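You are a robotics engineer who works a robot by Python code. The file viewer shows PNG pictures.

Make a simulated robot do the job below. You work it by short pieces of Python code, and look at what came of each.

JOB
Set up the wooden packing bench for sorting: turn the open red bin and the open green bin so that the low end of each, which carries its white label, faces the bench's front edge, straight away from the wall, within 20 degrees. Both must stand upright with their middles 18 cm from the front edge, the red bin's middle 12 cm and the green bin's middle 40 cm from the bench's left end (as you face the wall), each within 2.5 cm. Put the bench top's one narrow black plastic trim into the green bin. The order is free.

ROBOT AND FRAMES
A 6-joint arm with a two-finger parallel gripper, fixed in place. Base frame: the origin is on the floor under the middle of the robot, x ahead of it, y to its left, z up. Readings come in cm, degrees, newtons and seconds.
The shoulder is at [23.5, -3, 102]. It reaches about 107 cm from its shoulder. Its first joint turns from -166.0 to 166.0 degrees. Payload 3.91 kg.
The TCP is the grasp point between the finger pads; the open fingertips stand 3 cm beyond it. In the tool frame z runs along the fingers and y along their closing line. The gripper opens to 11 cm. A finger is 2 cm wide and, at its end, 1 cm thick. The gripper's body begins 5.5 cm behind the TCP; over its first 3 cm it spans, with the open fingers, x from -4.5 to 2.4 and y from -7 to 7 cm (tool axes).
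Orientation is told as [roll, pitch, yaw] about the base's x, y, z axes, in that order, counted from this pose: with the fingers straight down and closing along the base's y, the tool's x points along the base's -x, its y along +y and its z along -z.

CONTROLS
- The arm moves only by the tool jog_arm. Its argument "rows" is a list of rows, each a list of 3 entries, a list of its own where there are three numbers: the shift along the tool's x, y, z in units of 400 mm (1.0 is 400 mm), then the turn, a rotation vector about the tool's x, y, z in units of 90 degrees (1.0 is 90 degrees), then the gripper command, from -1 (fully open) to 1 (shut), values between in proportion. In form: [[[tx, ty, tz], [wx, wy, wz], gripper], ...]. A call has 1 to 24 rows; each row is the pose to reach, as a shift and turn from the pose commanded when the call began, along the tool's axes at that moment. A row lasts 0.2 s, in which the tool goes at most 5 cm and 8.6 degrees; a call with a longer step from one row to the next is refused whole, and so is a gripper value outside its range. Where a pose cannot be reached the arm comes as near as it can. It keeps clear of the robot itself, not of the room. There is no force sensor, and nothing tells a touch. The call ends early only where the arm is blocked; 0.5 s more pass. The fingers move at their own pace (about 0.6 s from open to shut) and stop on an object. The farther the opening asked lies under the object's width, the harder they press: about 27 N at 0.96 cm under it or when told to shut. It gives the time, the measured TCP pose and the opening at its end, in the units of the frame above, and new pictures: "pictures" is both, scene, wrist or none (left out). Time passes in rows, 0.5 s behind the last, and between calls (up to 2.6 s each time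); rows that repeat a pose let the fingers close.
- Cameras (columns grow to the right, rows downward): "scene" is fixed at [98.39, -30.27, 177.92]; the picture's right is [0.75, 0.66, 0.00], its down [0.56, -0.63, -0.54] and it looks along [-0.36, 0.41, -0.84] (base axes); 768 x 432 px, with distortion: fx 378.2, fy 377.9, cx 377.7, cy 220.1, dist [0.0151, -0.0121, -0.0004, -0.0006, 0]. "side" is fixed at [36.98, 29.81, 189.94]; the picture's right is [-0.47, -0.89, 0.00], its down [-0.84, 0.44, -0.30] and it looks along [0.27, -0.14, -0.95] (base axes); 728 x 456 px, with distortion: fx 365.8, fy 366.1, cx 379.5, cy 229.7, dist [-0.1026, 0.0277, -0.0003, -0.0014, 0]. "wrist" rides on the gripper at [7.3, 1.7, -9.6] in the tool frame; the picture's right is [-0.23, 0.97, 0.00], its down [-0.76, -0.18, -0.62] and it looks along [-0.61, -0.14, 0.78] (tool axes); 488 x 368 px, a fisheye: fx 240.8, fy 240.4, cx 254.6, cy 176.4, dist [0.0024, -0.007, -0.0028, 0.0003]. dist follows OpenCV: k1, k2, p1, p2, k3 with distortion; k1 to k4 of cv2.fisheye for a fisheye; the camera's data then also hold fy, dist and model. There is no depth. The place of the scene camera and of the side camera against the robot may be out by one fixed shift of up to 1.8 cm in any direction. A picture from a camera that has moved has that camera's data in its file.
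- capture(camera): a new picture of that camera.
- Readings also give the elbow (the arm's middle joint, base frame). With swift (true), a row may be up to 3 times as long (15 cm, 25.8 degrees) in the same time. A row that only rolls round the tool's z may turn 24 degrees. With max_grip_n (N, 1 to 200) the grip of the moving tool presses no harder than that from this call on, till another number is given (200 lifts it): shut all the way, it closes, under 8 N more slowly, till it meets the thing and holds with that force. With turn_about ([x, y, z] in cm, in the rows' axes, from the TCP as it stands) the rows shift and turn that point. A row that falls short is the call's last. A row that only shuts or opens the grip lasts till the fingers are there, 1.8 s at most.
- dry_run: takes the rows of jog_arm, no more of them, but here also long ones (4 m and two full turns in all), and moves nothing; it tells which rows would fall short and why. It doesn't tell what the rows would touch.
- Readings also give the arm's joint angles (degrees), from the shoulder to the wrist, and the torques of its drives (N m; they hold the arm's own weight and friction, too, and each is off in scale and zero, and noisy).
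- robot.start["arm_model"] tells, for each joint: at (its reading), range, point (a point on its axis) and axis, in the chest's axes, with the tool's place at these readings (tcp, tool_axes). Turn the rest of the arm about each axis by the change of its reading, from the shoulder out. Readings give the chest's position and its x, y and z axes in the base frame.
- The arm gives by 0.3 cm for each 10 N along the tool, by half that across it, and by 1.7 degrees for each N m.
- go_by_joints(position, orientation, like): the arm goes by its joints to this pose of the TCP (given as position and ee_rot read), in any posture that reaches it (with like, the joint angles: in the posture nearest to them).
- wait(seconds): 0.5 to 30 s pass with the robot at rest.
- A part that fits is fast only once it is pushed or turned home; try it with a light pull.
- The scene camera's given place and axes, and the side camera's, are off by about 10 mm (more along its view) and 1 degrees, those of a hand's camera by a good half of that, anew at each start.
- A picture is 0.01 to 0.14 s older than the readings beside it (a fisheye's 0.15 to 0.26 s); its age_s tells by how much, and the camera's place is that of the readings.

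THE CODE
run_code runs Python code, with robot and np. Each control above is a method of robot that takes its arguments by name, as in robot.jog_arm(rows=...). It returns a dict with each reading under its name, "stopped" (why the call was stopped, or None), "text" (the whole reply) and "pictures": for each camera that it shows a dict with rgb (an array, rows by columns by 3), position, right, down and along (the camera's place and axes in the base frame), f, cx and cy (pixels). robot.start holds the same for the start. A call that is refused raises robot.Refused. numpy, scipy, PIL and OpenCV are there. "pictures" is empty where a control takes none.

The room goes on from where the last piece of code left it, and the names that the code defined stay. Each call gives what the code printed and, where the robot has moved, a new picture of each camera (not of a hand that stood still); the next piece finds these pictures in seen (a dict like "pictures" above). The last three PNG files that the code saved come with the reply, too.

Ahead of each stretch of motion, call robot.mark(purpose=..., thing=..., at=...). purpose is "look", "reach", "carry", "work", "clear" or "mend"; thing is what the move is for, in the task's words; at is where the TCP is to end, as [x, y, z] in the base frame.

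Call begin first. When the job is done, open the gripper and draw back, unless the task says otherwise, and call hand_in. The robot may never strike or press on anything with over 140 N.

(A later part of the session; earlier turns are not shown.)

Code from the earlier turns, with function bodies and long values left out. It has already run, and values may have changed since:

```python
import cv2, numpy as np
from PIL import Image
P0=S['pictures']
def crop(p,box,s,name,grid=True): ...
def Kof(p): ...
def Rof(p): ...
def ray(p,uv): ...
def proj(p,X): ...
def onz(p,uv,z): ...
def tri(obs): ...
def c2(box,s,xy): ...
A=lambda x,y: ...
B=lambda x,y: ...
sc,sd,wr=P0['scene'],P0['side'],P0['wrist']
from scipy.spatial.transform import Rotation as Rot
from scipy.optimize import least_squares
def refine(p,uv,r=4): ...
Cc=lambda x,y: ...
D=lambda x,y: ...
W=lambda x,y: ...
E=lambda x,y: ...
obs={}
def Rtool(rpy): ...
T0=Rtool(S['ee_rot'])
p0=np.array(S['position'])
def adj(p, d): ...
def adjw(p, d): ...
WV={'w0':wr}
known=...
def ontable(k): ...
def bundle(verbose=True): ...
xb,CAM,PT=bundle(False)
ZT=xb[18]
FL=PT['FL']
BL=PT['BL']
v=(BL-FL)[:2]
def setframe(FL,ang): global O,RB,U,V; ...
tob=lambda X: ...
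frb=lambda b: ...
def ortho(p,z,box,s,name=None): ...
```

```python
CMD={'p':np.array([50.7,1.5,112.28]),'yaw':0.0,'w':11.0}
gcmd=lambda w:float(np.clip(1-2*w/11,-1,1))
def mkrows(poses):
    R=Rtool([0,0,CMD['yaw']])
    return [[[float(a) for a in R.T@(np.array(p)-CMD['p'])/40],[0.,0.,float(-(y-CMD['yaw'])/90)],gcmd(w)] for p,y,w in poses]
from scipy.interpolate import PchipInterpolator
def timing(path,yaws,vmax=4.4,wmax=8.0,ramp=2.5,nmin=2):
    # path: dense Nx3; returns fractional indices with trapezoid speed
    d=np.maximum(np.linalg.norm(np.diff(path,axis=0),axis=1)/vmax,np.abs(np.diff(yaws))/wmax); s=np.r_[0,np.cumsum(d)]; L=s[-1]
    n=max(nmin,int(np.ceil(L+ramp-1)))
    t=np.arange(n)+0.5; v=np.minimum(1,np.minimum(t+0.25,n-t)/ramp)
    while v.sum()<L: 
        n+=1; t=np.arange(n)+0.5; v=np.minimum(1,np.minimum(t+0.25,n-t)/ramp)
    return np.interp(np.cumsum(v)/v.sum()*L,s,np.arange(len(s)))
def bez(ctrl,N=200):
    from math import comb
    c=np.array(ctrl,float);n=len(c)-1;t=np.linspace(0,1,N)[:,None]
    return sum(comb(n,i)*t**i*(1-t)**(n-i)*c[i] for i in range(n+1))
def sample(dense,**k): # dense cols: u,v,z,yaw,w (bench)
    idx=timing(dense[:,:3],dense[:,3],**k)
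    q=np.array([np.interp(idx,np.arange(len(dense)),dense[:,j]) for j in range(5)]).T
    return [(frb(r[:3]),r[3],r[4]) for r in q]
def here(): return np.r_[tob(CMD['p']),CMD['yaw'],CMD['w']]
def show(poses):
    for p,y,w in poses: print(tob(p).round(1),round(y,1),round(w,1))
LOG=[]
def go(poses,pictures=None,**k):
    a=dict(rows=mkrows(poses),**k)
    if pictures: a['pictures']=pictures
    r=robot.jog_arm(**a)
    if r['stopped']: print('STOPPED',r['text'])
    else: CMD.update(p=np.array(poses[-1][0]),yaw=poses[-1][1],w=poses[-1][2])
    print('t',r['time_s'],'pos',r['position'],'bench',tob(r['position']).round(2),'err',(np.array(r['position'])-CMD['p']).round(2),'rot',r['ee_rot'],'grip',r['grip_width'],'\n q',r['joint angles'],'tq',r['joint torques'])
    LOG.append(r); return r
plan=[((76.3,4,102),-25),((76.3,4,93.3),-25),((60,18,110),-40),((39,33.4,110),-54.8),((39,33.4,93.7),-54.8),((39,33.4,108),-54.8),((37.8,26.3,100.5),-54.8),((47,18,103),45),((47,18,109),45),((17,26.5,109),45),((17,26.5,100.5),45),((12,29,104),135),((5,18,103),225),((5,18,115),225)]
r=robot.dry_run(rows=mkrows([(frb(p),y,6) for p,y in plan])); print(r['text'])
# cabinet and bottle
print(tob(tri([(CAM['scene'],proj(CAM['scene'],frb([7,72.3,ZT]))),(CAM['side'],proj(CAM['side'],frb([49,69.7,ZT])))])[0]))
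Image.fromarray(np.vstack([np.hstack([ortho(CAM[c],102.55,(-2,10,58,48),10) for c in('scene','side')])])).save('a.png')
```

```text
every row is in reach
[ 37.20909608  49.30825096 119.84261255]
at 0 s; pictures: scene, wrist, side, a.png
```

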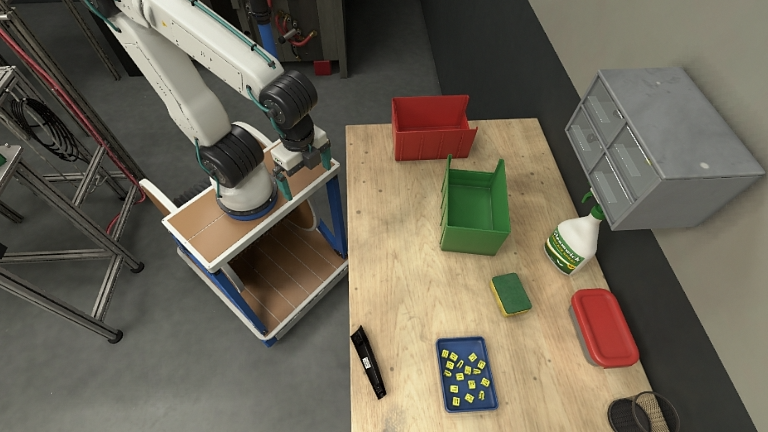

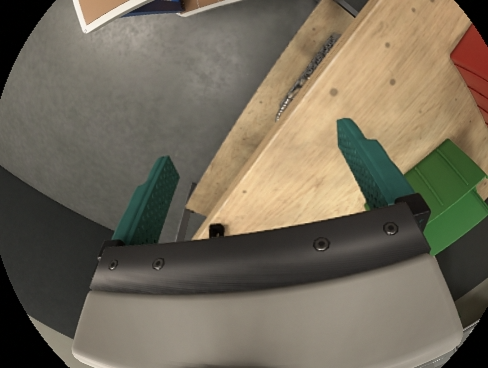

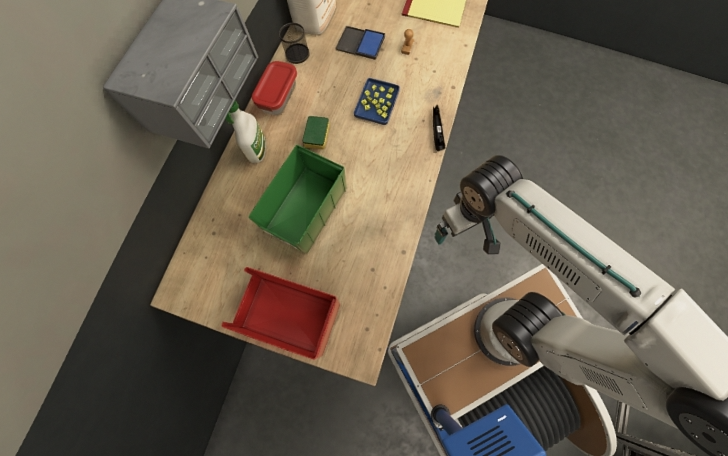

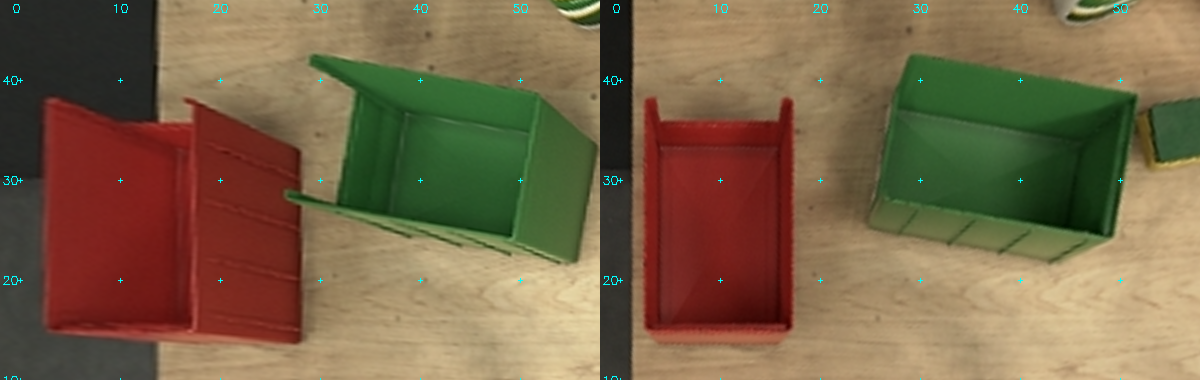

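```python
robot.mark(purpose='reach',thing='narrow black plastic trim',at=[float(a) for a in frb([76.3,4.0,93.3])])
h=here()
ps=sample(bez([h,[58,-2,112,-14,8],[76.3,4.0,108,-25,6],[76.3,4.0,100,-25,6]]))
show(ps)
r=go(ps)
```

```text
[ 40.8  -7.5 112.3] -0.9 10.8
[ 43.7  -6.6 112.2] -3.1 10.3
[ 47.8  -5.2 111.9] -6.1 9.7
[ 52.   -3.9 111.5] -9.1 9.1
[ 56.1  -2.6 110.9] -11.9 8.5
[ 60.2  -1.2 110.2] -14.7 8.0
[6.430e+01 1.000e-01 1.092e+02] -17.4 7.4
[ 68.2   1.4 107.9] -20.0 6.9
[ 72.    2.6 106. ] -22.4 6.5
[ 75.2   3.6 103.2] -24.3 6.1
[ 76.2   4.  100.9] -25.0 6.0
[ 76.3   4.  100. ] -25.0 6.0
t 3.1 pos [85.24, -16.43, 99.96] bench [76.61  3.86 99.96] err [ 0.12 -0.31 -0.04] rot [0.0, -0.1, -25.0] grip 6.43 
 q [12.2, 27.7, 0.0, 91.8, 0.1, 60.4, 12.7] tq [-0.42, -28.37, -0.48, -11.25, 0.05, -0.03, 0.05]
at 3 s; pictures: scene, wrist, side
```

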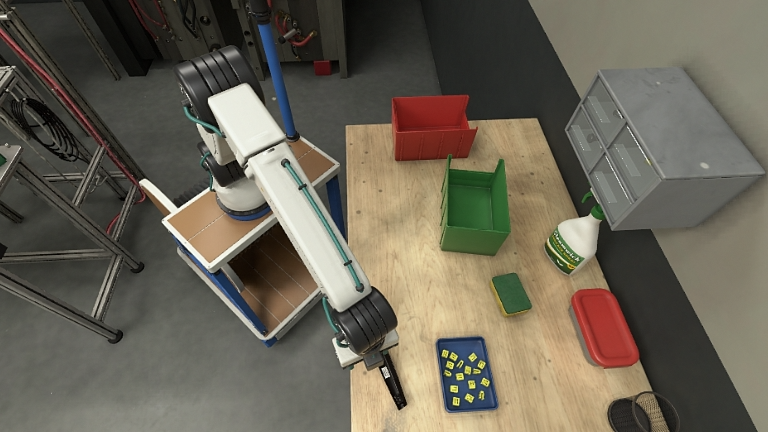

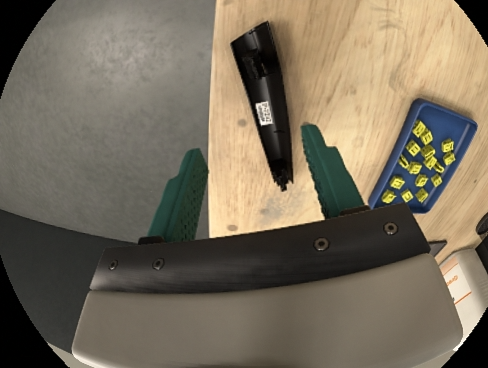

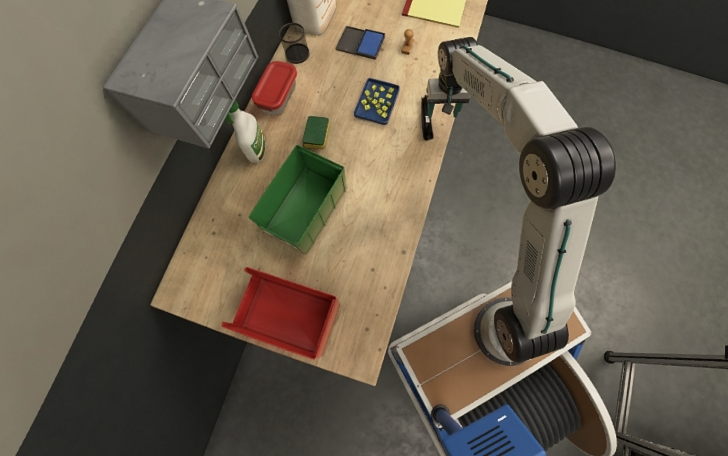

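```python
P1=dict(seen)
def cam(p,name):
    if name=='wrist': return adjw(p,xb[12:18])
    q=dict(CAM[name]); q['rgb']=p['rgb']; return q
def cap(name):
    r=robot.capture(camera=name); return r['pictures'][name]
P1b={c:cap(c) for c in('scene','side','wrist')}
Image.fromarray(np.vstack([np.hstack([ortho(cam(PP[c],c),ZT+0.3,(62,-4,98,16),16) for PP in (P1,P1b)]) for c in('scene','side','wrist')])).save('a.png')
crop(P1b['wrist'],(170,0,370,240),5,'b.png')
for c in ('scene','side'):
    print(c,np.abs(P1[c]['rgb'].astype(int)-P1b[c]['rgb']).max())
d=np.abs(cv2.GaussianBlur(P0['scene']['rgb'],(3,3),0).astype(int)-cv2.GaussianBlur(P1b['scene']['rgb'],(3,3),0)).max(2)
d2=np.abs(cv2.GaussianBlur(P0['side']['rgb'],(3,3),0).astype(int)-cv2.GaussianBlur(P1b['side']['rgb'],(3,3),0)).max(2)
Image.fromarray(np.clip(np.vstack([d[:,:728],d2])*3,0,255).astype(np.uint8)).save('c.png')
```

```text
scene 6
side 5
at 3 s; pictures: a.png, b.png, c.png
```

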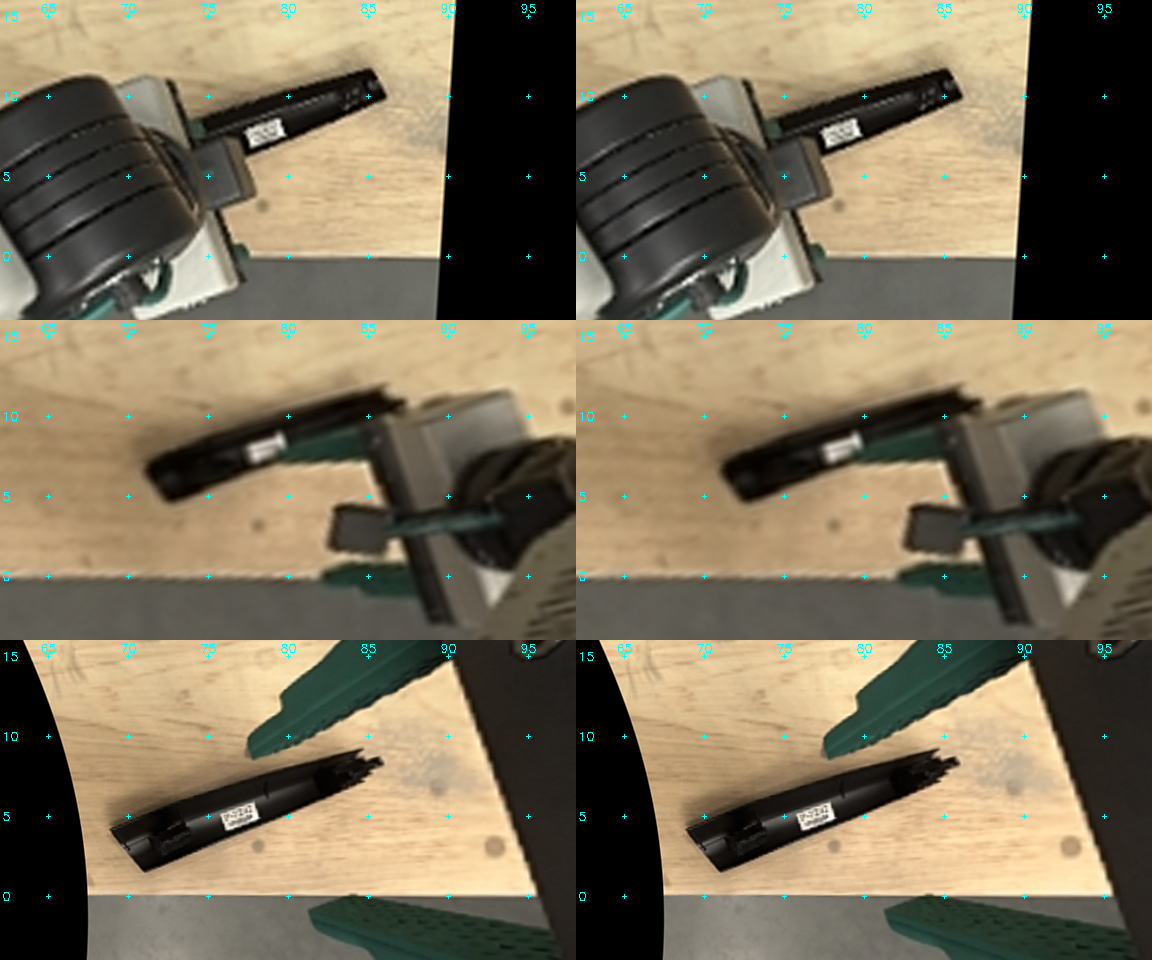

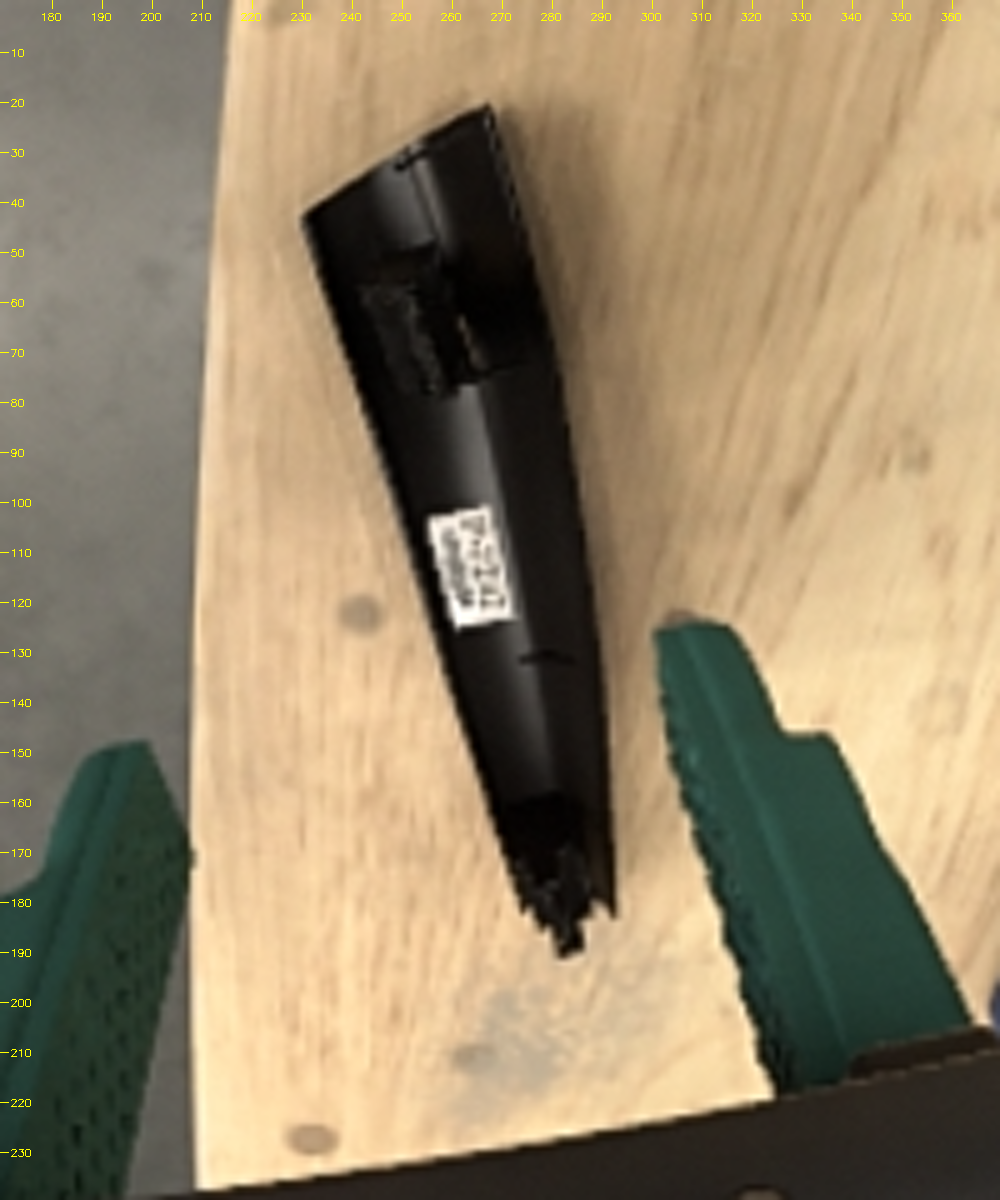

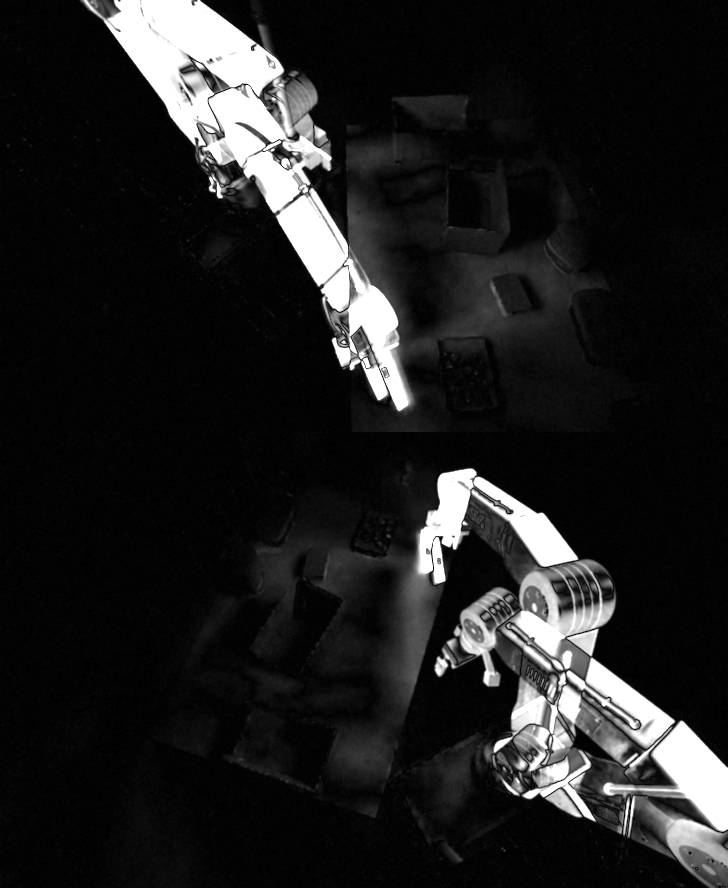

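```python
print({c:(P1[c]['age_s'],P1b[c]['age_s']) for c in P1})
r=robot.wait(seconds=1.0); print(r['text'])
P2={c:cap(c) for c in('scene','side','wrist')}
print({c:P2[c]['age_s'] for c in P2})
Image.fromarray(np.vstack([np.hstack([ortho(cam(PP[c],c),ZT+0.3,(62,-2,98,18),16) for PP in (P1,P2)]) for c in('scene','side','wrist')])).save('a.png')
```

```text
{'scene': (0.125, 0.125), 'wrist': (0.23, 0.23), 'side': (0.108, 0.108)}
time_s: 4.1
position: [85.25, -16.43, 99.94]
ee_rot: [0.0, -0.1, -25.0]
grip_width: 6.01
joint angles: [12.2, 27.8, 0.0, 91.8, 0.1, 60.4, 12.7]
joint torques: [0.12, -28.27, 0.26, -11.37, 0.01, 0.06, -0.02]
elbow: [46.46, -8.04, 138.17]
chest position: [23.55, 0.04, 101.99]
chest axes: [[1.0, 0.0, -0.0001], [0.0, 1.0, 0.0], [0.0001, 0.0, 1.0]]
{'scene': 0.13, 'side': 0.113, 'wrist': 0.202}
at 4 s; pictures: scene, wrist, side, a.png
```

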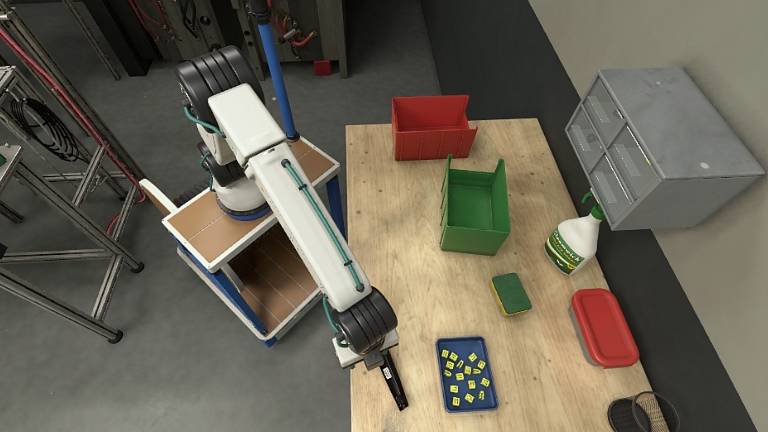

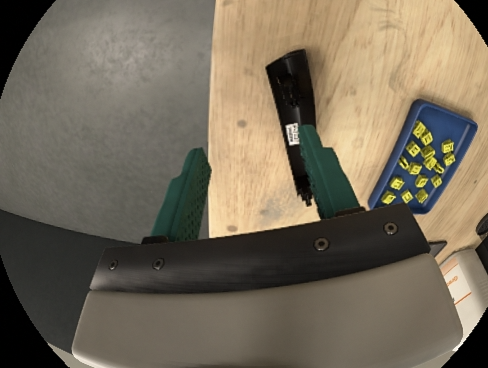

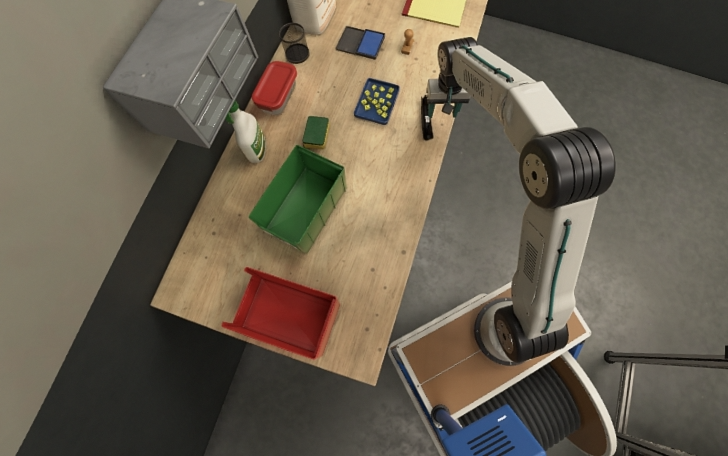

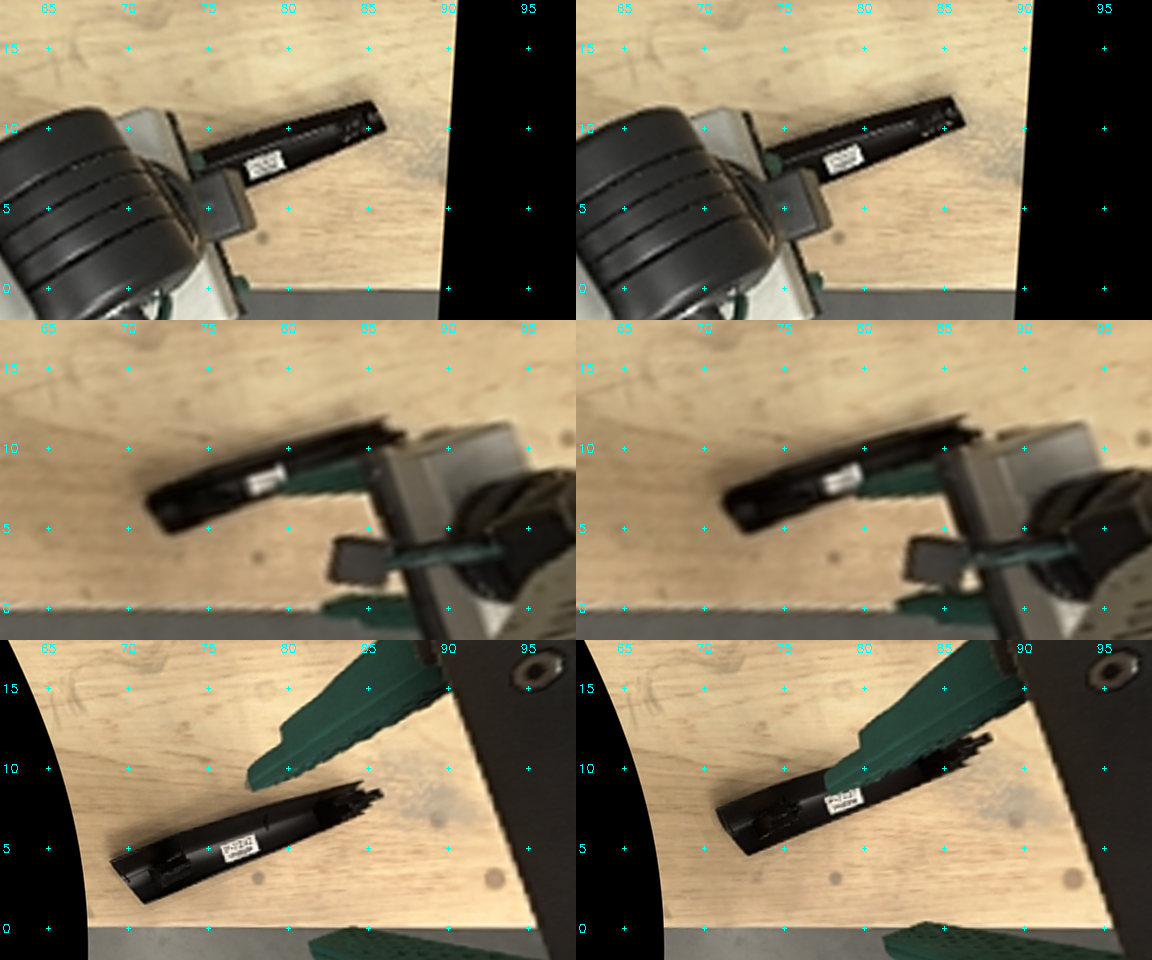

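```python
WV['w1']=P2['wrist']
def addknot(name,b,views,r=4):
    obs[name]={}
    for n,p,c in views:
        uv=proj(c,frb([b[0],b[1],ZT])); rr=6 if n[0]=='w' else 3
        obs[name][n]=refine(p,uv,rr); print(name,n,uv.round(1),np.round(obs[name][n],1))
w1=cam(P2['wrist'],'wrist')
addknot('k16',(78.2,3.1),[('scene',P2['scene'],CAM['scene']),('side',P2['side'],CAM['side']),('w1',P2['wrist'],w1)])
addknot('k17',(93.2,3.1),[('side',P0['side'],CAM['side']),('w1',P2['wrist'],w1)])
uv=proj(cam(P1['wrist'],'wrist'),PT['k14']); print(uv)
def bright(p,uv,r,ch=None):
    g=p['rgb'].astype(float); g=g[...,2]
    x,y=int(round(uv[0])),int(round(uv[1])); w=g[y-r:y+r+1,x-r:x+r+1]; return w
xb,CAM,PT=bundle(False); ZT=xb[18]
for k in('k16','k17','FL','BL'): print(k,PT[k].round(2),tob(PT[k]).round(2),{n:(proj(CAM[n],PT[k])-uv).round(1).tolist() for n,uv in obs[k].items()})
Image.fromarray(np.vstack([ortho(cam(P2[c],c),ZT+0.3,(66,1,92,15),30) for c in('scene','wrist')])).save('a.png')
crop(P2['wrist'],(200,20,500,230),4,'b.png')
crop(P2['scene'],(360,320,510,430),7,'c.png')
```

```text
k16 scene [364.2 371.9] [368.6 366.8]
k16 side [441.7 124.6] [441.5 124.3]
k16 w1 [241.4 121.9] [241.7 123.2]
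k17 side [452.6  87.5] [452.8  87.1]
k17 w1 [231.9 227.2] [235.3 238. ]
[305.38095375 125.84188776]
cost 63.10022415250386 zt 89.45 +- 0.41
[[ 1.06 -0.61  1.87  0.3  -0.49 -0.73]
 [ 0.08 -0.22 -0.57  0.18  0.11 -0.12]
 [ 0.28 -0.37 -0.64 -0.15  0.12 -1.11]]
k16 [ 85.9  -18.04  89.46] [78.21  3.2  89.46] {'scene': [-2.9, 0.7], 'side': [-0.7, 2.2], 'w1': [0.6, 0.0]}
k17 [ 98.1  -30.    89.45] [95.29  3.36 89.45] {'side': [-0.4, -2.3], 'w1': [-0.6, -1.2]}
FL [28.27 35.67 89.45] [-0.52  0.42 89.45] {'scene': [-0.2, -0.3], 'side': [-0.1, -0.2]}
BL [75.36 82.37 89.45] [-0.24 66.74 89.45] {'scene': [-0.3, -0.3], 'side': [-0.2, -0.3]}
at 4 s; pictures: a.png, b.png, c.png
```

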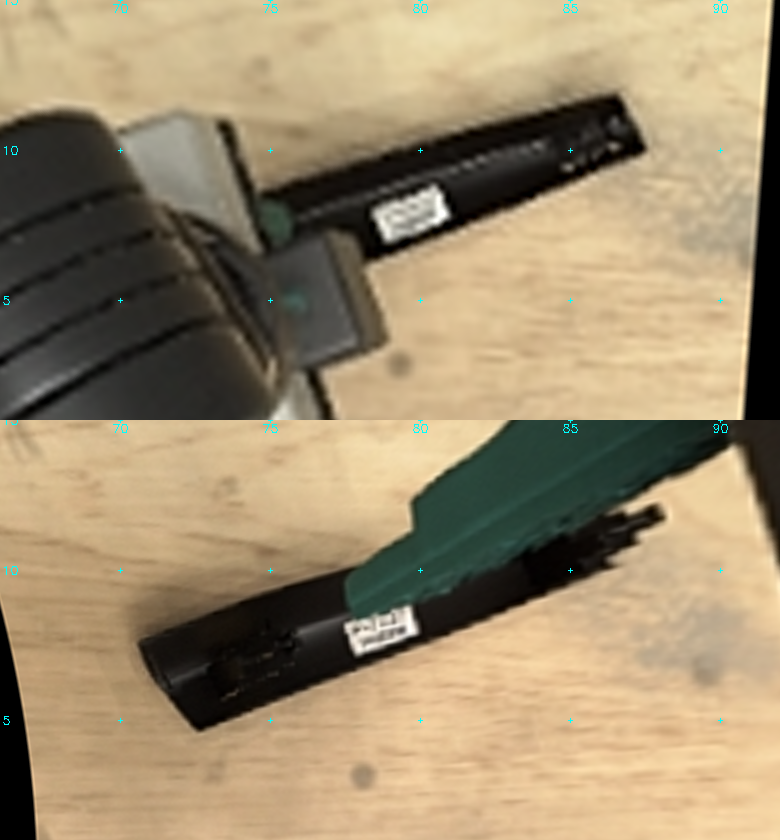

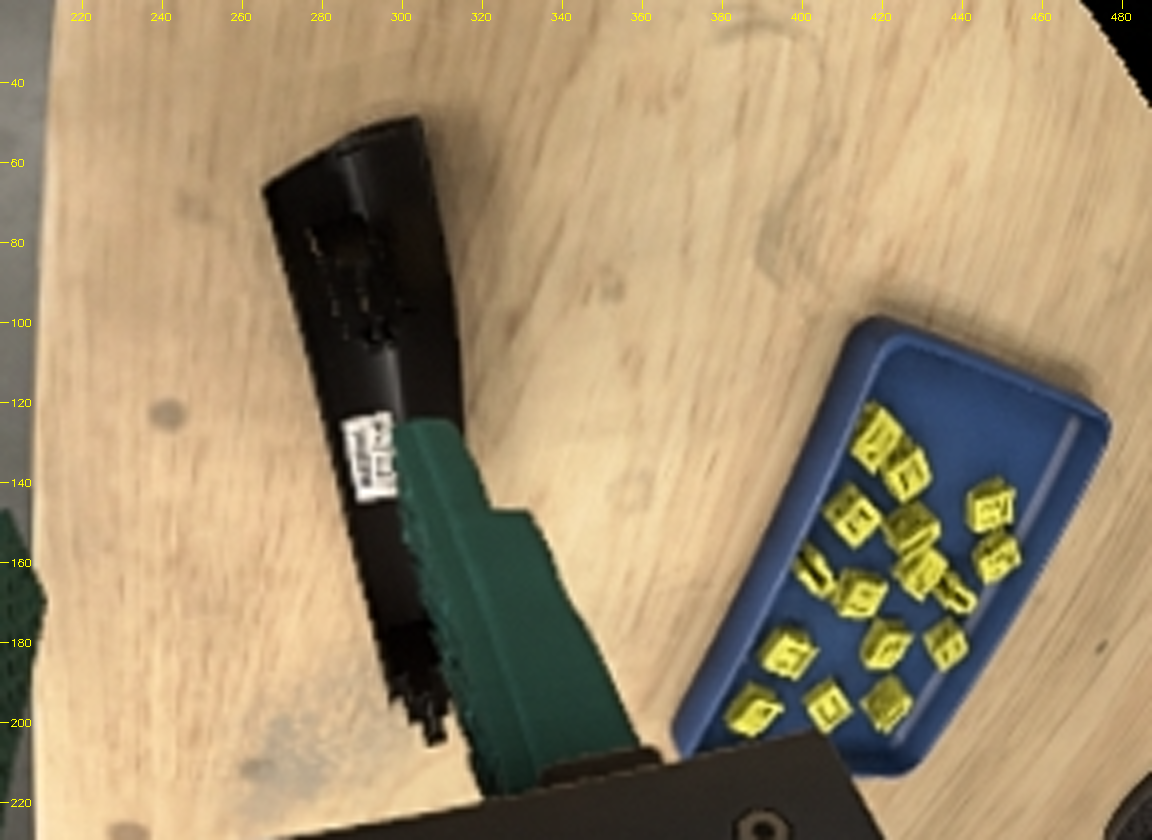

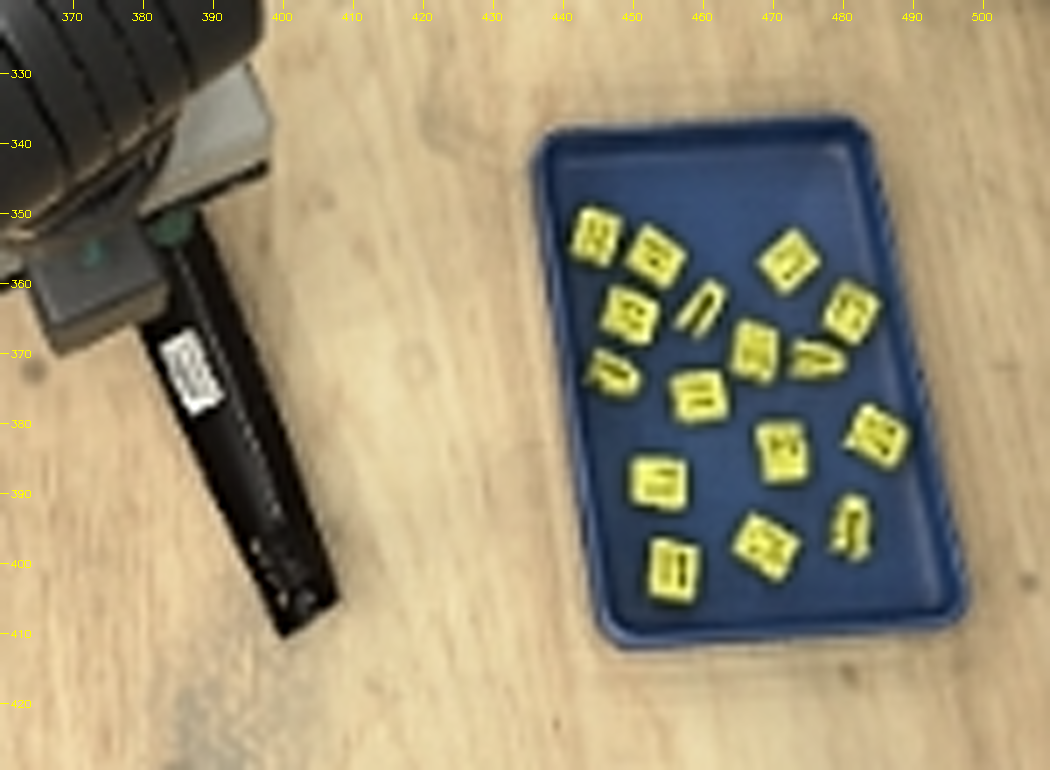

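```python
obs['k16']={'scene':(364.3,372.2),'side':(441.5,124.3),'w1':(241.5,122.5)}
obs['k17']={'side':(452.8,87.1),'w1':(231.7,227.2)}
obs['k18']={'scene':(506.5,402.6),'w1':(474.6,181.0)}
tags=[((444.8,353.3),(418.5,128.5)),((453.3,356),(425,137)),((449.4,364.4),(412,147.5)),((472.2,356.6),(446.5,145.5)),((481,364),(448,158)),((459.5,376),(414,167.5)),((453.6,388.3),(396.3,181.7)),((471.2,383.8),(420.5,179.8)),((455.7,400.8),(387.5,196.5))]
for i,(a,b) in enumerate(tags): obs['t%d'%i]={'scene':a,'w1':b}
obs['label']={'scene':(386.7,372.8),'w1':(292.3,133.3)}
xb,CAM,PT=bundle(False); ZT=xb[18]
for k in['k16','k17','k18','FL','BL','label']+['t%d'%i for i in range(9)]: print(k,PT[k].round(2),tob(PT[k]).round(2),{n:(proj(CAM[n],PT[k])-uv).round(1).tolist() for n,uv in obs[k].items()})
r2=LOG[-1]; pc=np.array([85.25,-16.43,99.94]); Tc=Rtool([0,-0.1,-25])
im=P2['side']['rgb'].copy()
box=(410,70,480,145);s=12
im=cv2.resize(im[box[1]:box[3],box[0]:box[2]],None,fx=s,fy=s,interpolation=cv2.INTER_CUBIC)
for sy in(-1,1):
    for q in([0.7,3*sy,3],[0.7,4*sy,3],[-0.7,3*sy,3],[-0.7,4*sy,3]):
        uv=proj(CAM['side'],pc+Tc@np.array(q)); cv2.circle(im,tuple(int(a) for a in (uv-box[:2]+0.5)*s),3,(255,0,255),-1)
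Image.fromarray(im).save('b.png')
Image.fromarray(np.vstack([ortho(cam(P2[c],c),ZT+1.0,(66,3,92,15),30) for c in('scene','side','wrist')])).save('a.png')
```

```text
cost 195.68995723061875 zt 90.16 +- 0.36
[[ 0.84  0.63 -0.34  0.49 -0.04 -0.11]
 [ 0.69 -0.15 -2.06 -0.22  0.45  0.21]
 [ 0.32 -0.1  -0.94 -0.04  0.06 -0.53]]
k16 [ 85.75 -17.97  90.17] [78.06  3.13 90.17] {'scene': [0.1, 0.2], 'side': [0.0, -0.0], 'w1': [-0.1, -0.3]}
k17 [ 96.25 -28.62  90.16] [93.01  3.03 90.16] {'side': [0.0, 0.1], 'w1': [0.1, 0.1]}
k18 [110.29   0.62  90.15] [82.26 33.63 90.15] {'scene': [0.3, -18.4], 'w1': [-22.2, 1.3]}
FL [28.44 34.86 90.16] [ 1.700e-01 -3.000e-02  9.016e+01] {'scene': [-0.0, -0.2], 'side': [0.0, -0.1]}
BL [74.   80.53 90.16] [ 0.1  64.48 90.16] {'scene': [-0.3, 0.1], 'side': [-0.2, -0.1]}
label [ 89.47 -14.88  90.46] [78.5   7.95 90.46] {'scene': [-0.1, 0.0], 'w1': [0.2, -0.0]}
t0 [96.54 -3.34 91.14] [75.34 21.12 91.14] {'scene': [-0.1, 0.1], 'w1': [0.2, -0.1]}
t1 [98.3  -2.66 90.99] [76.1  22.84 90.99] {'scene': [-0.4, 0.7], 'w1': [1.0, -0.4]}
t2 [98.68 -4.61 90.89] [77.75 21.72 90.89] {'scene': [-0.4, 0.5], 'w1': [0.8, -0.3]}
t3 [1.0151e+02 5.0000e-02 9.1010e+01] [76.45 27.02 91.01] {'scene': [-0.3, 0.5], 'w1': [0.9, -0.4]}
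t4 [1.0383e+02 6.0000e-02 9.0910e+01] [78.09 28.66 90.91] {'scene': [-0.3, 0.5], 'w1': [0.9, -0.4]}
t5 [101.7   -5.12  90.94] [80.25 23.5  90.94] {'scene': [-0.3, 0.4], 'w1': [0.8, -0.3]}
t6 [102.16  -7.94  90.98] [82.57 21.84 90.98] {'scene': [-0.2, 0.2], 'w1': [0.4, -0.1]}
t7 [104.46  -4.72  90.92] [81.92 25.74 90.92] {'scene': [-0.2, 0.3], 'w1': [0.6, -0.2]}
t8 [103.88  -9.65  90.95] [84.99 21.84 90.95] {'scene': [-0.3, 0.3], 'w1': [0.7, -0.2]}
at 4 s; pictures: b.png, a.png
```

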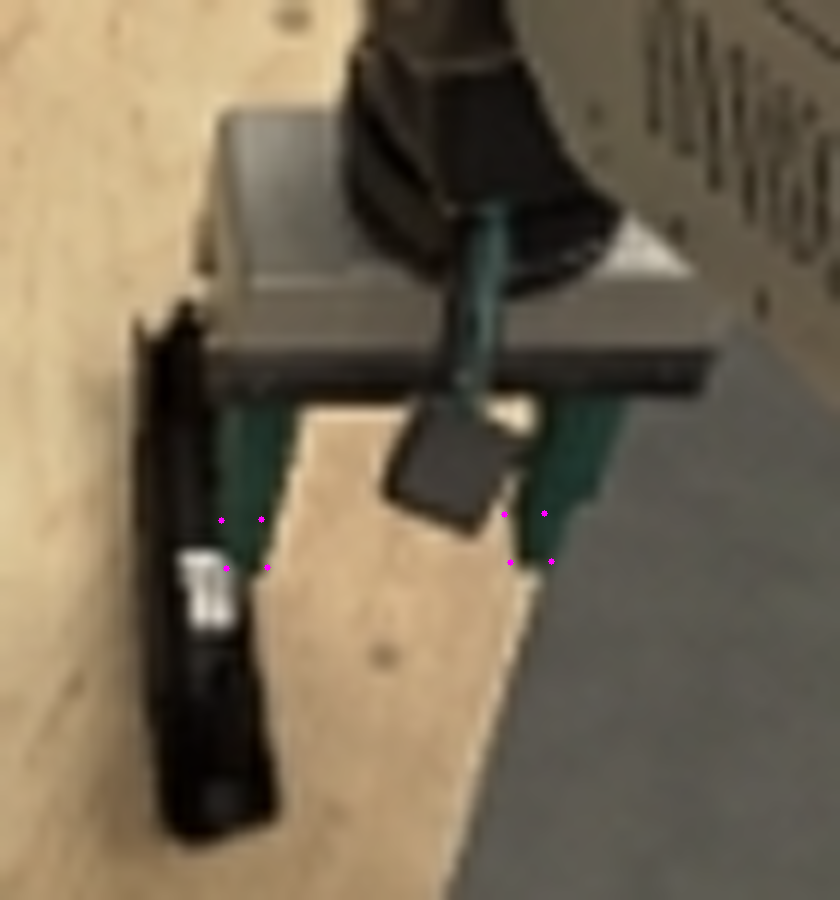

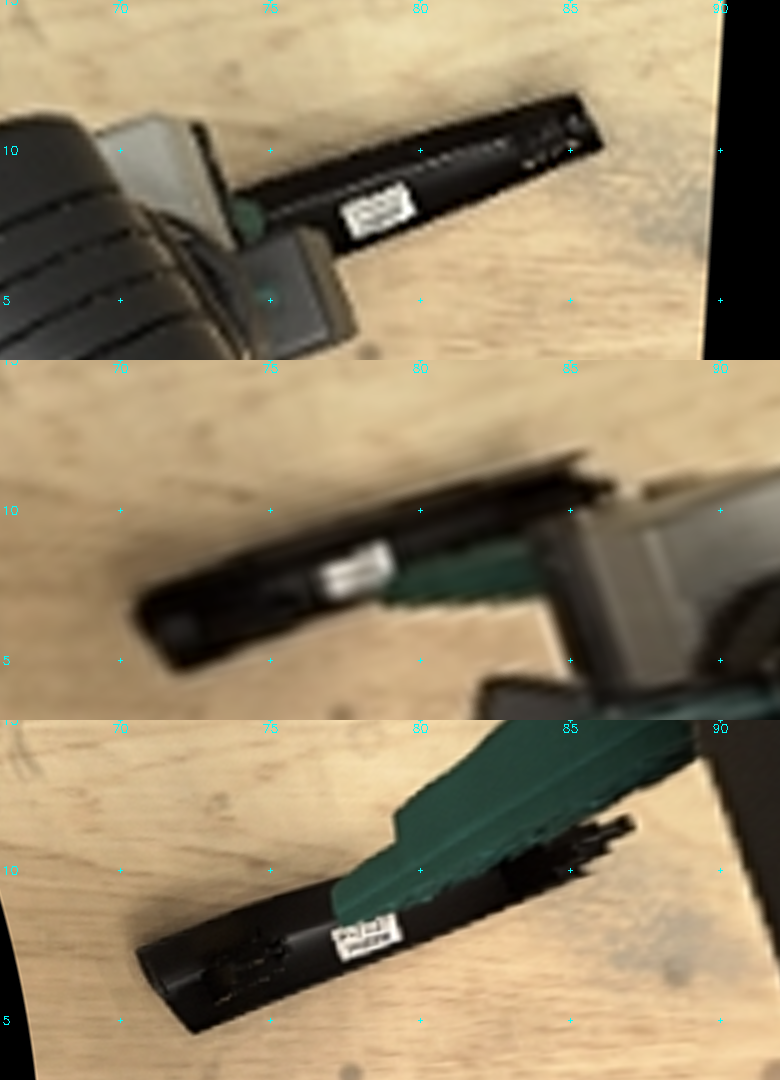

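```python
del obs['k18']
xb,CAM,PT=bundle(False); ZT=xb[18]; print(tob(PT['label']))
tgt=[78.2,8.35,93.45]
robot.mark(purpose='reach',thing='narrow black plastic trim',at=[float(a) for a in frb(tgt)])
ps=sample(bez([here(),[78.2,8.35,99.5,-24.5,6],[78.2,8.35,97,-24.5,6],tgt+[-24.5,6]]),vmax=2.5)
show(ps)
r=go(ps)
```

```text
cost 12.494888667503352 zt 89.89 +- 0.36
[[ 1.05  0.41  0.08  0.44 -0.07 -0.19]
 [ 0.69 -0.09 -1.63 -0.15  0.51  0.16]
 [ 0.25  0.   -0.86 -0.26 -0.12 -0.31]]
[78.72298314  8.00573561 90.0664084 ]
[76.6  4.7 99.9] -24.9 6.0
[77.3  6.2 99.4] -24.7 6.0
[78.   7.8 97.8] -24.6 6.0
[78.2  8.3 95.4] -24.5 6.0
[78.2  8.3 93.9] -24.5 6.0
[78.2  8.4 93.4] -24.5 6.0
t 5.8 pos [89.64, -14.55, 93.5] bench [78.39  8.3  93.5 ] err [ 0.1  -0.17  0.05] rot [0.0, 0.0, -24.5] grip 6.01 
 q [9.9, 36.5, 0.0, 86.7, 0.1, 56.8, 14.5] tq [-0.51, -31.17, -0.07, -11.24, 0.04, -0.06, 0.04]
at 6 s; pictures: scene, wrist, side
```

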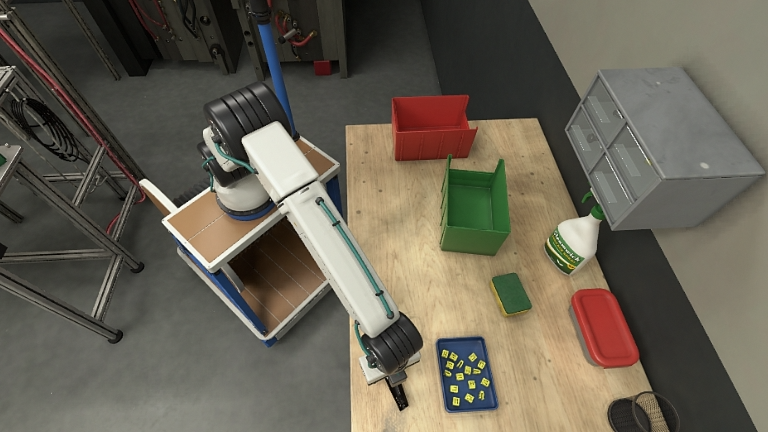

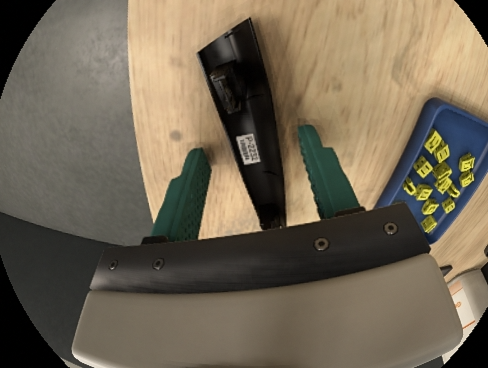

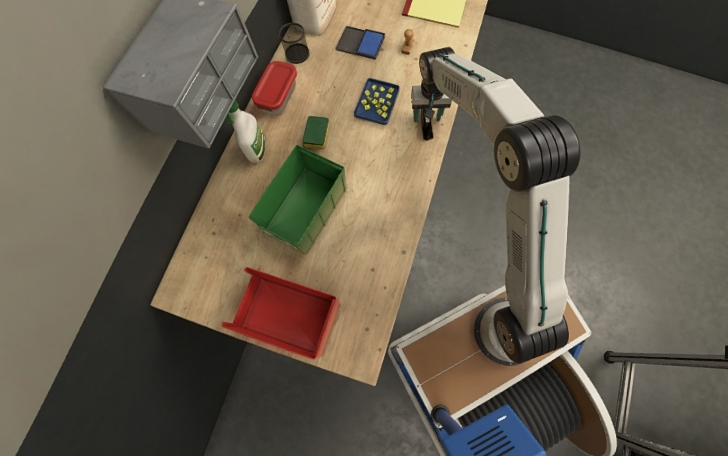

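```python
P3=dict(seen)
print(P3['wrist']['position'],P3['wrist']['age_s'])
w2=cam(P3['wrist'],'wrist')
print(proj(w2,PT['k16']),refine(P3['wrist'],(175,135),8),proj(w2,PT['label']))
crop(P3['wrist'],(130,10,370,240),4,'a.png')
crop(P3['wrist'],(360,80,488,250),6,'b.png')
crop(P2['wrist'],(360,80,488,250),6,'c.png')
```

```text
[ 83.64  -9.99 102.94] 0.203
[173.91042932 135.21286283] (np.float64(176.0025372784761), np.float64(135.42089546412677)) [245.7872286  149.08221218]
at 6 s; pictures: a.png, b.png, c.png
```

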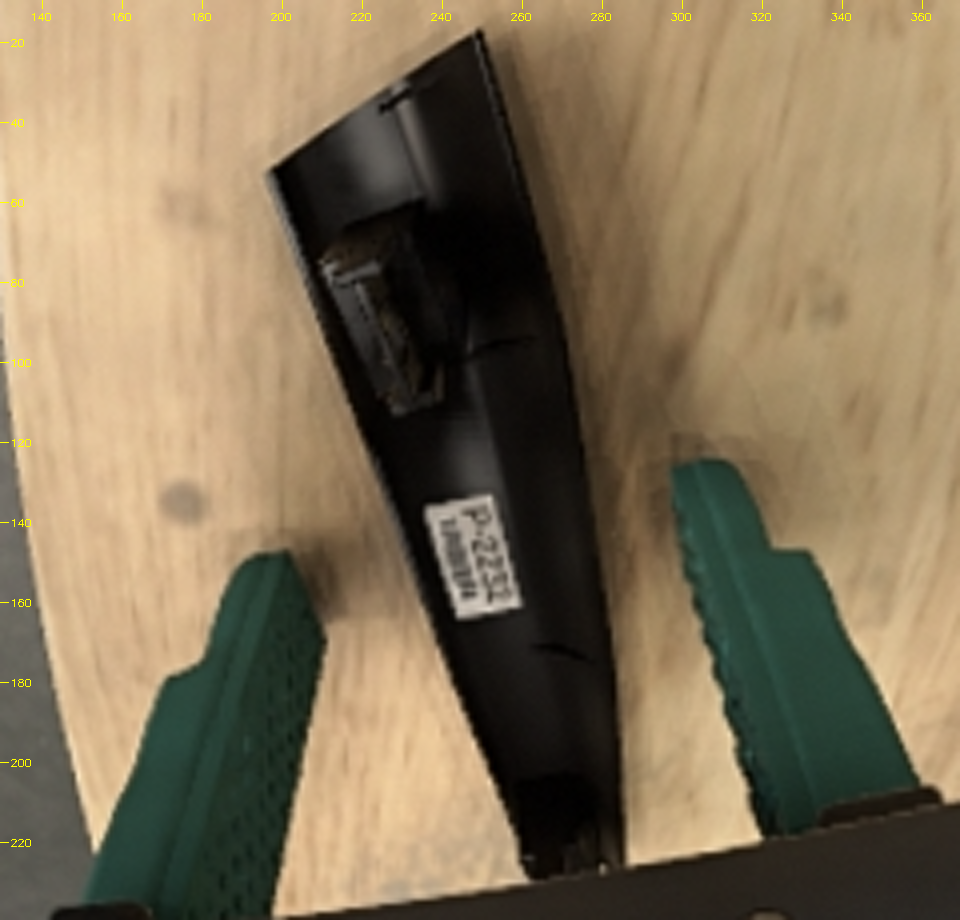

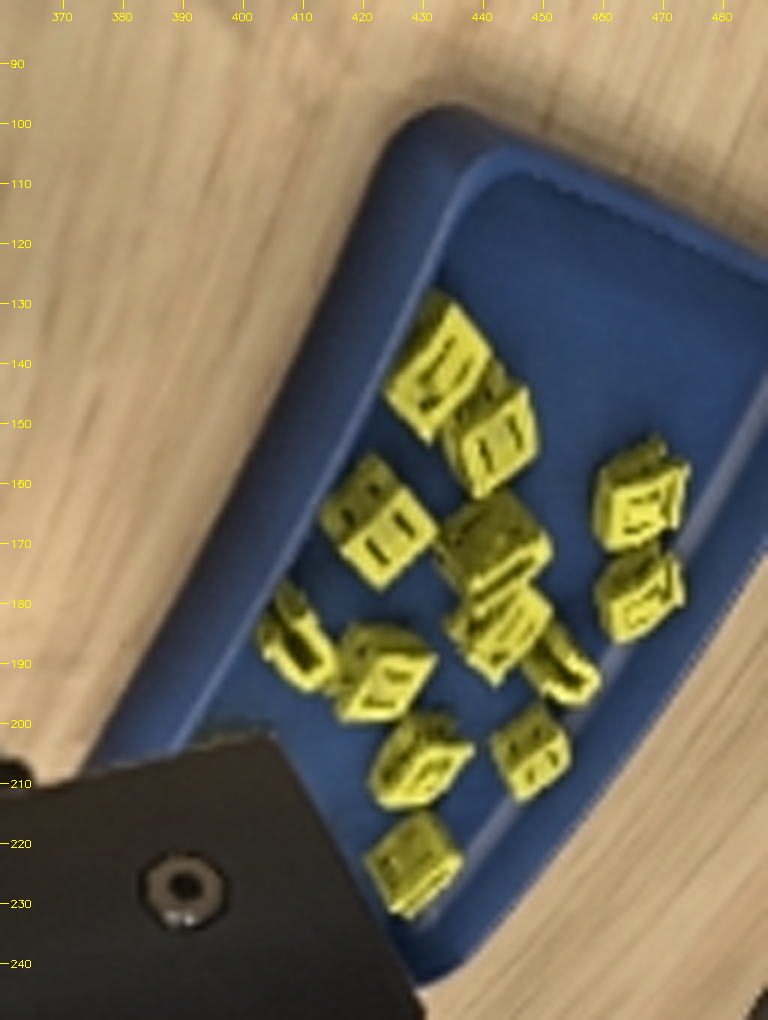

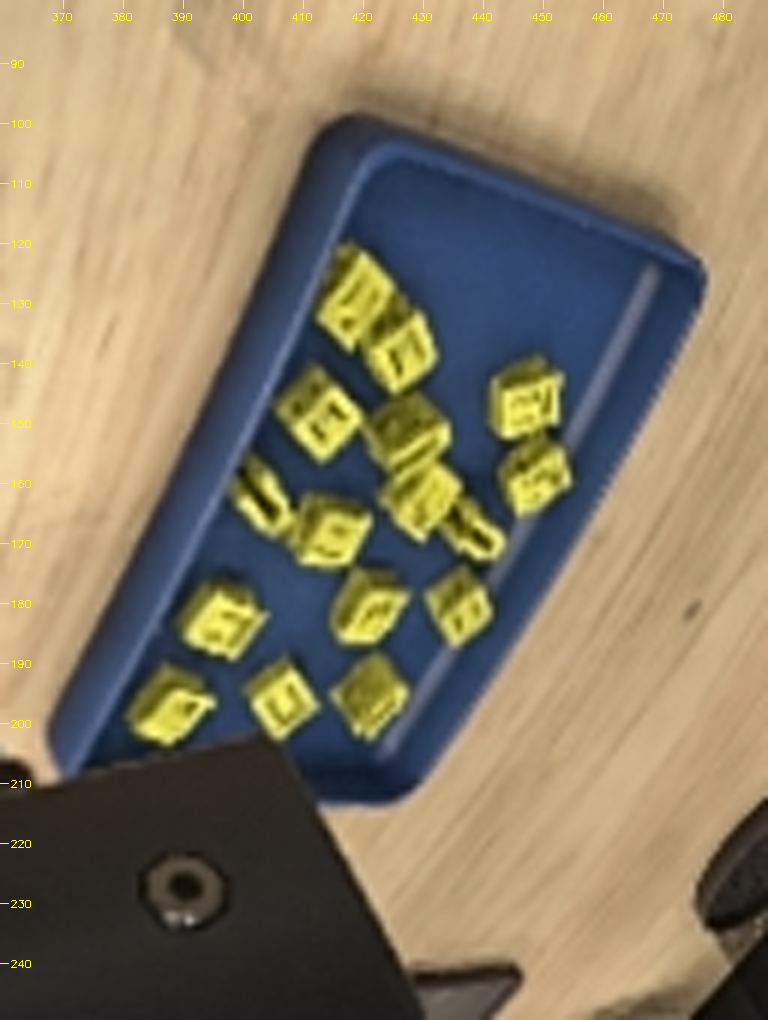

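```python
WV['w2']=P3['wrist']
obs['k16']['w2']=(175.2,134.9); obs['label']['w2']=(248.0,148.4)
obs['kk1']={'w1':(352.6,91.2),'w2':(336.0,85.2)}
obs['kk2']={'w1':(247.5,70.3),'w2':(175.5,60.5)}
obs['near']={'w1':(264.8,66.5),'w2':(196.5,52.3)}
obs['far']={'w1':(304,48),'w2':(249.8,16.5)}
for i,uv in {0:(433.5,141),1:(442.5,153),2:(424,169.5),3:(466.5,164),4:(466.5,180),5:(424,194),7:(430,208)}.items(): obs['t%d'%i]['w2']=uv
known=known[:3]
p3=np.array([89.64,-14.55,93.5]);T3=Rtool([0,0,-24.5])
print('pre',[proj(w2,p3+T3@np.array(q)).round(1) for q in([0.8,-3,3],[-0.8,-3,3],[0.8,3,3],[-0.8,3,3])], proj(CAM['w0'],p0+T0@np.array([[0.8,-5.5,3],[-0.8,-5.5,3],[0.8,5.5,3],[-0.8,5.5,3]])).round(1))
xb,CAM,PT=bundle(False); ZT=xb[18]
for k in('k16','label','kk1','kk2','near','far'): print(k,tob(PT[k]).round(2),{n:(proj(CAM[n],PT[k])-uv).round(1).tolist() for n,uv in obs[k].items()})
# fingertip corners: triangulate using the two openings
def tipfit():
    o=[('w2',p3,T3,3.0,(201.5,146.8),(211,168),(297.3,125.7)),('w0',p0,T0,5.5,(167,155),(179,176.5),(336.3,119.5))]
    def f(x):
        r=[]
        for n,p,T,h,a,b,c in o:
            for q,uv in(([x[0],-h+x[3],x[2]],a),([x[1],-h+x[3],x[2]],b),([x[0],h+x[3],x[2]],c)): r+=list(proj(CAM[n],p+T@np.array(q))-uv)
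        return r
    s=least_squares(f,[0.8,-0.8,3,0]); print('tip',s.x.round(2),np.round(s.fun,1))
tipfit()
```

```text
Traceback (most recent call last):
  File "code15", line 11, in <module>
    print('pre',[proj(w2,p3+T3@np.array(q)).round(1) for q in([0.8,-3,3],[-0.8,-3,3],[0.8,3,3],[-0.8,3,3])], proj(CAM['w0'],p0+T0@np.array([[0.8,-5.5,3],[-0.8,-5.5,3],[0.8,5.5,3],[-0.8,5.5,3]])).round(1))
                                                                                                                               ~~^~~~~~~~~~~~~~~~~~~~~~~~~~~~~~~~~~~~~~~~~~~~~~~~~~~~~~~~~~~~~~~~
ValueError: matmul: Input operand 1 has a mismatch in its core dimension 0, with gufunc signature (n?,k),(k,m?)->(n?,m?) (size 4 is different from 3)
at 6 s; pictures: none, as the robot has not moved
```

```python
xb,CAM,PT=bundle(False); ZT=xb[18]
for k in('k16','label','kk1','kk2','near','far'): print(k,tob(PT[k]).round(2),{n:(proj(CAM[n],PT[k])-uv).round(1).tolist() for n,uv in obs[k].items()})
def tipfit():
    o=[('w2',p3,T3,3.0,(201.5,146.8),(211,168),(297.3,125.7)),('w0',p0,T0,5.5,(167,155),(179,176.5),(336.3,119.5))]
    def f(x):
        r=[]
        for n,p,T,h,a,b,c in o:
            for q,uv in(([x[0],-h+x[3],x[2]],a),([x[1],-h+x[3],x[2]],b),([x[0],h+x[3],x[2]],c)): r+=list(proj(CAM[n],p+T@np.array(q))-uv)
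        return r
    s=least_squares(f,[0.8,-0.8,3,0]); print('tip',s.x.round(2),np.round(s.fun,1))
tipfit()
```

```text
cost 20.48433108216897 zt 89.73 +- 0.32
[[ 0.95  0.44  0.12  0.44 -0.11 -0.26]
 [ 0.7   0.09 -1.52 -0.12  0.57  0.1 ]
 [ 0.03 -0.08 -0.79 -0.38 -0.54 -0.54]]
k16 [78.19  3.11 89.73] {'scene': [-0.1, 0.1], 'side': [0.2, -0.0], 'w1': [0.4, -0.1], 'w2': [-0.1, -0.0]}
label [78.66  8.03 89.88] {'scene': [-0.0, 0.1], 'w1': [0.6, -0.3], 'w2': [-0.3, 0.1]}
kk1 [73.53 12.79 89.73] {'w1': [-0.1, -0.2], 'w2': [0.1, 0.1]}
kk2 [73.2   3.18 89.72] {'w1': [0.9, 0.0], 'w2': [-0.6, 0.0]}
near [72.63  4.49 89.96] {'w1': [0.0, -0.2], 'w2': [-0.0, 0.1]}
far [70.38  7.17 91.23] {'w1': [0.3, -0.5], 'w2': [-0.2, 0.3]}
tip [ 1.13 -0.67  2.78 -0.02] [-0.1  0.6 -0.3  1.7 -0.6  1.4  0.9 -0.8 -0.4 -1.5  0.6 -1.6]
at 6 s; pictures: none, as the robot has not moved
```

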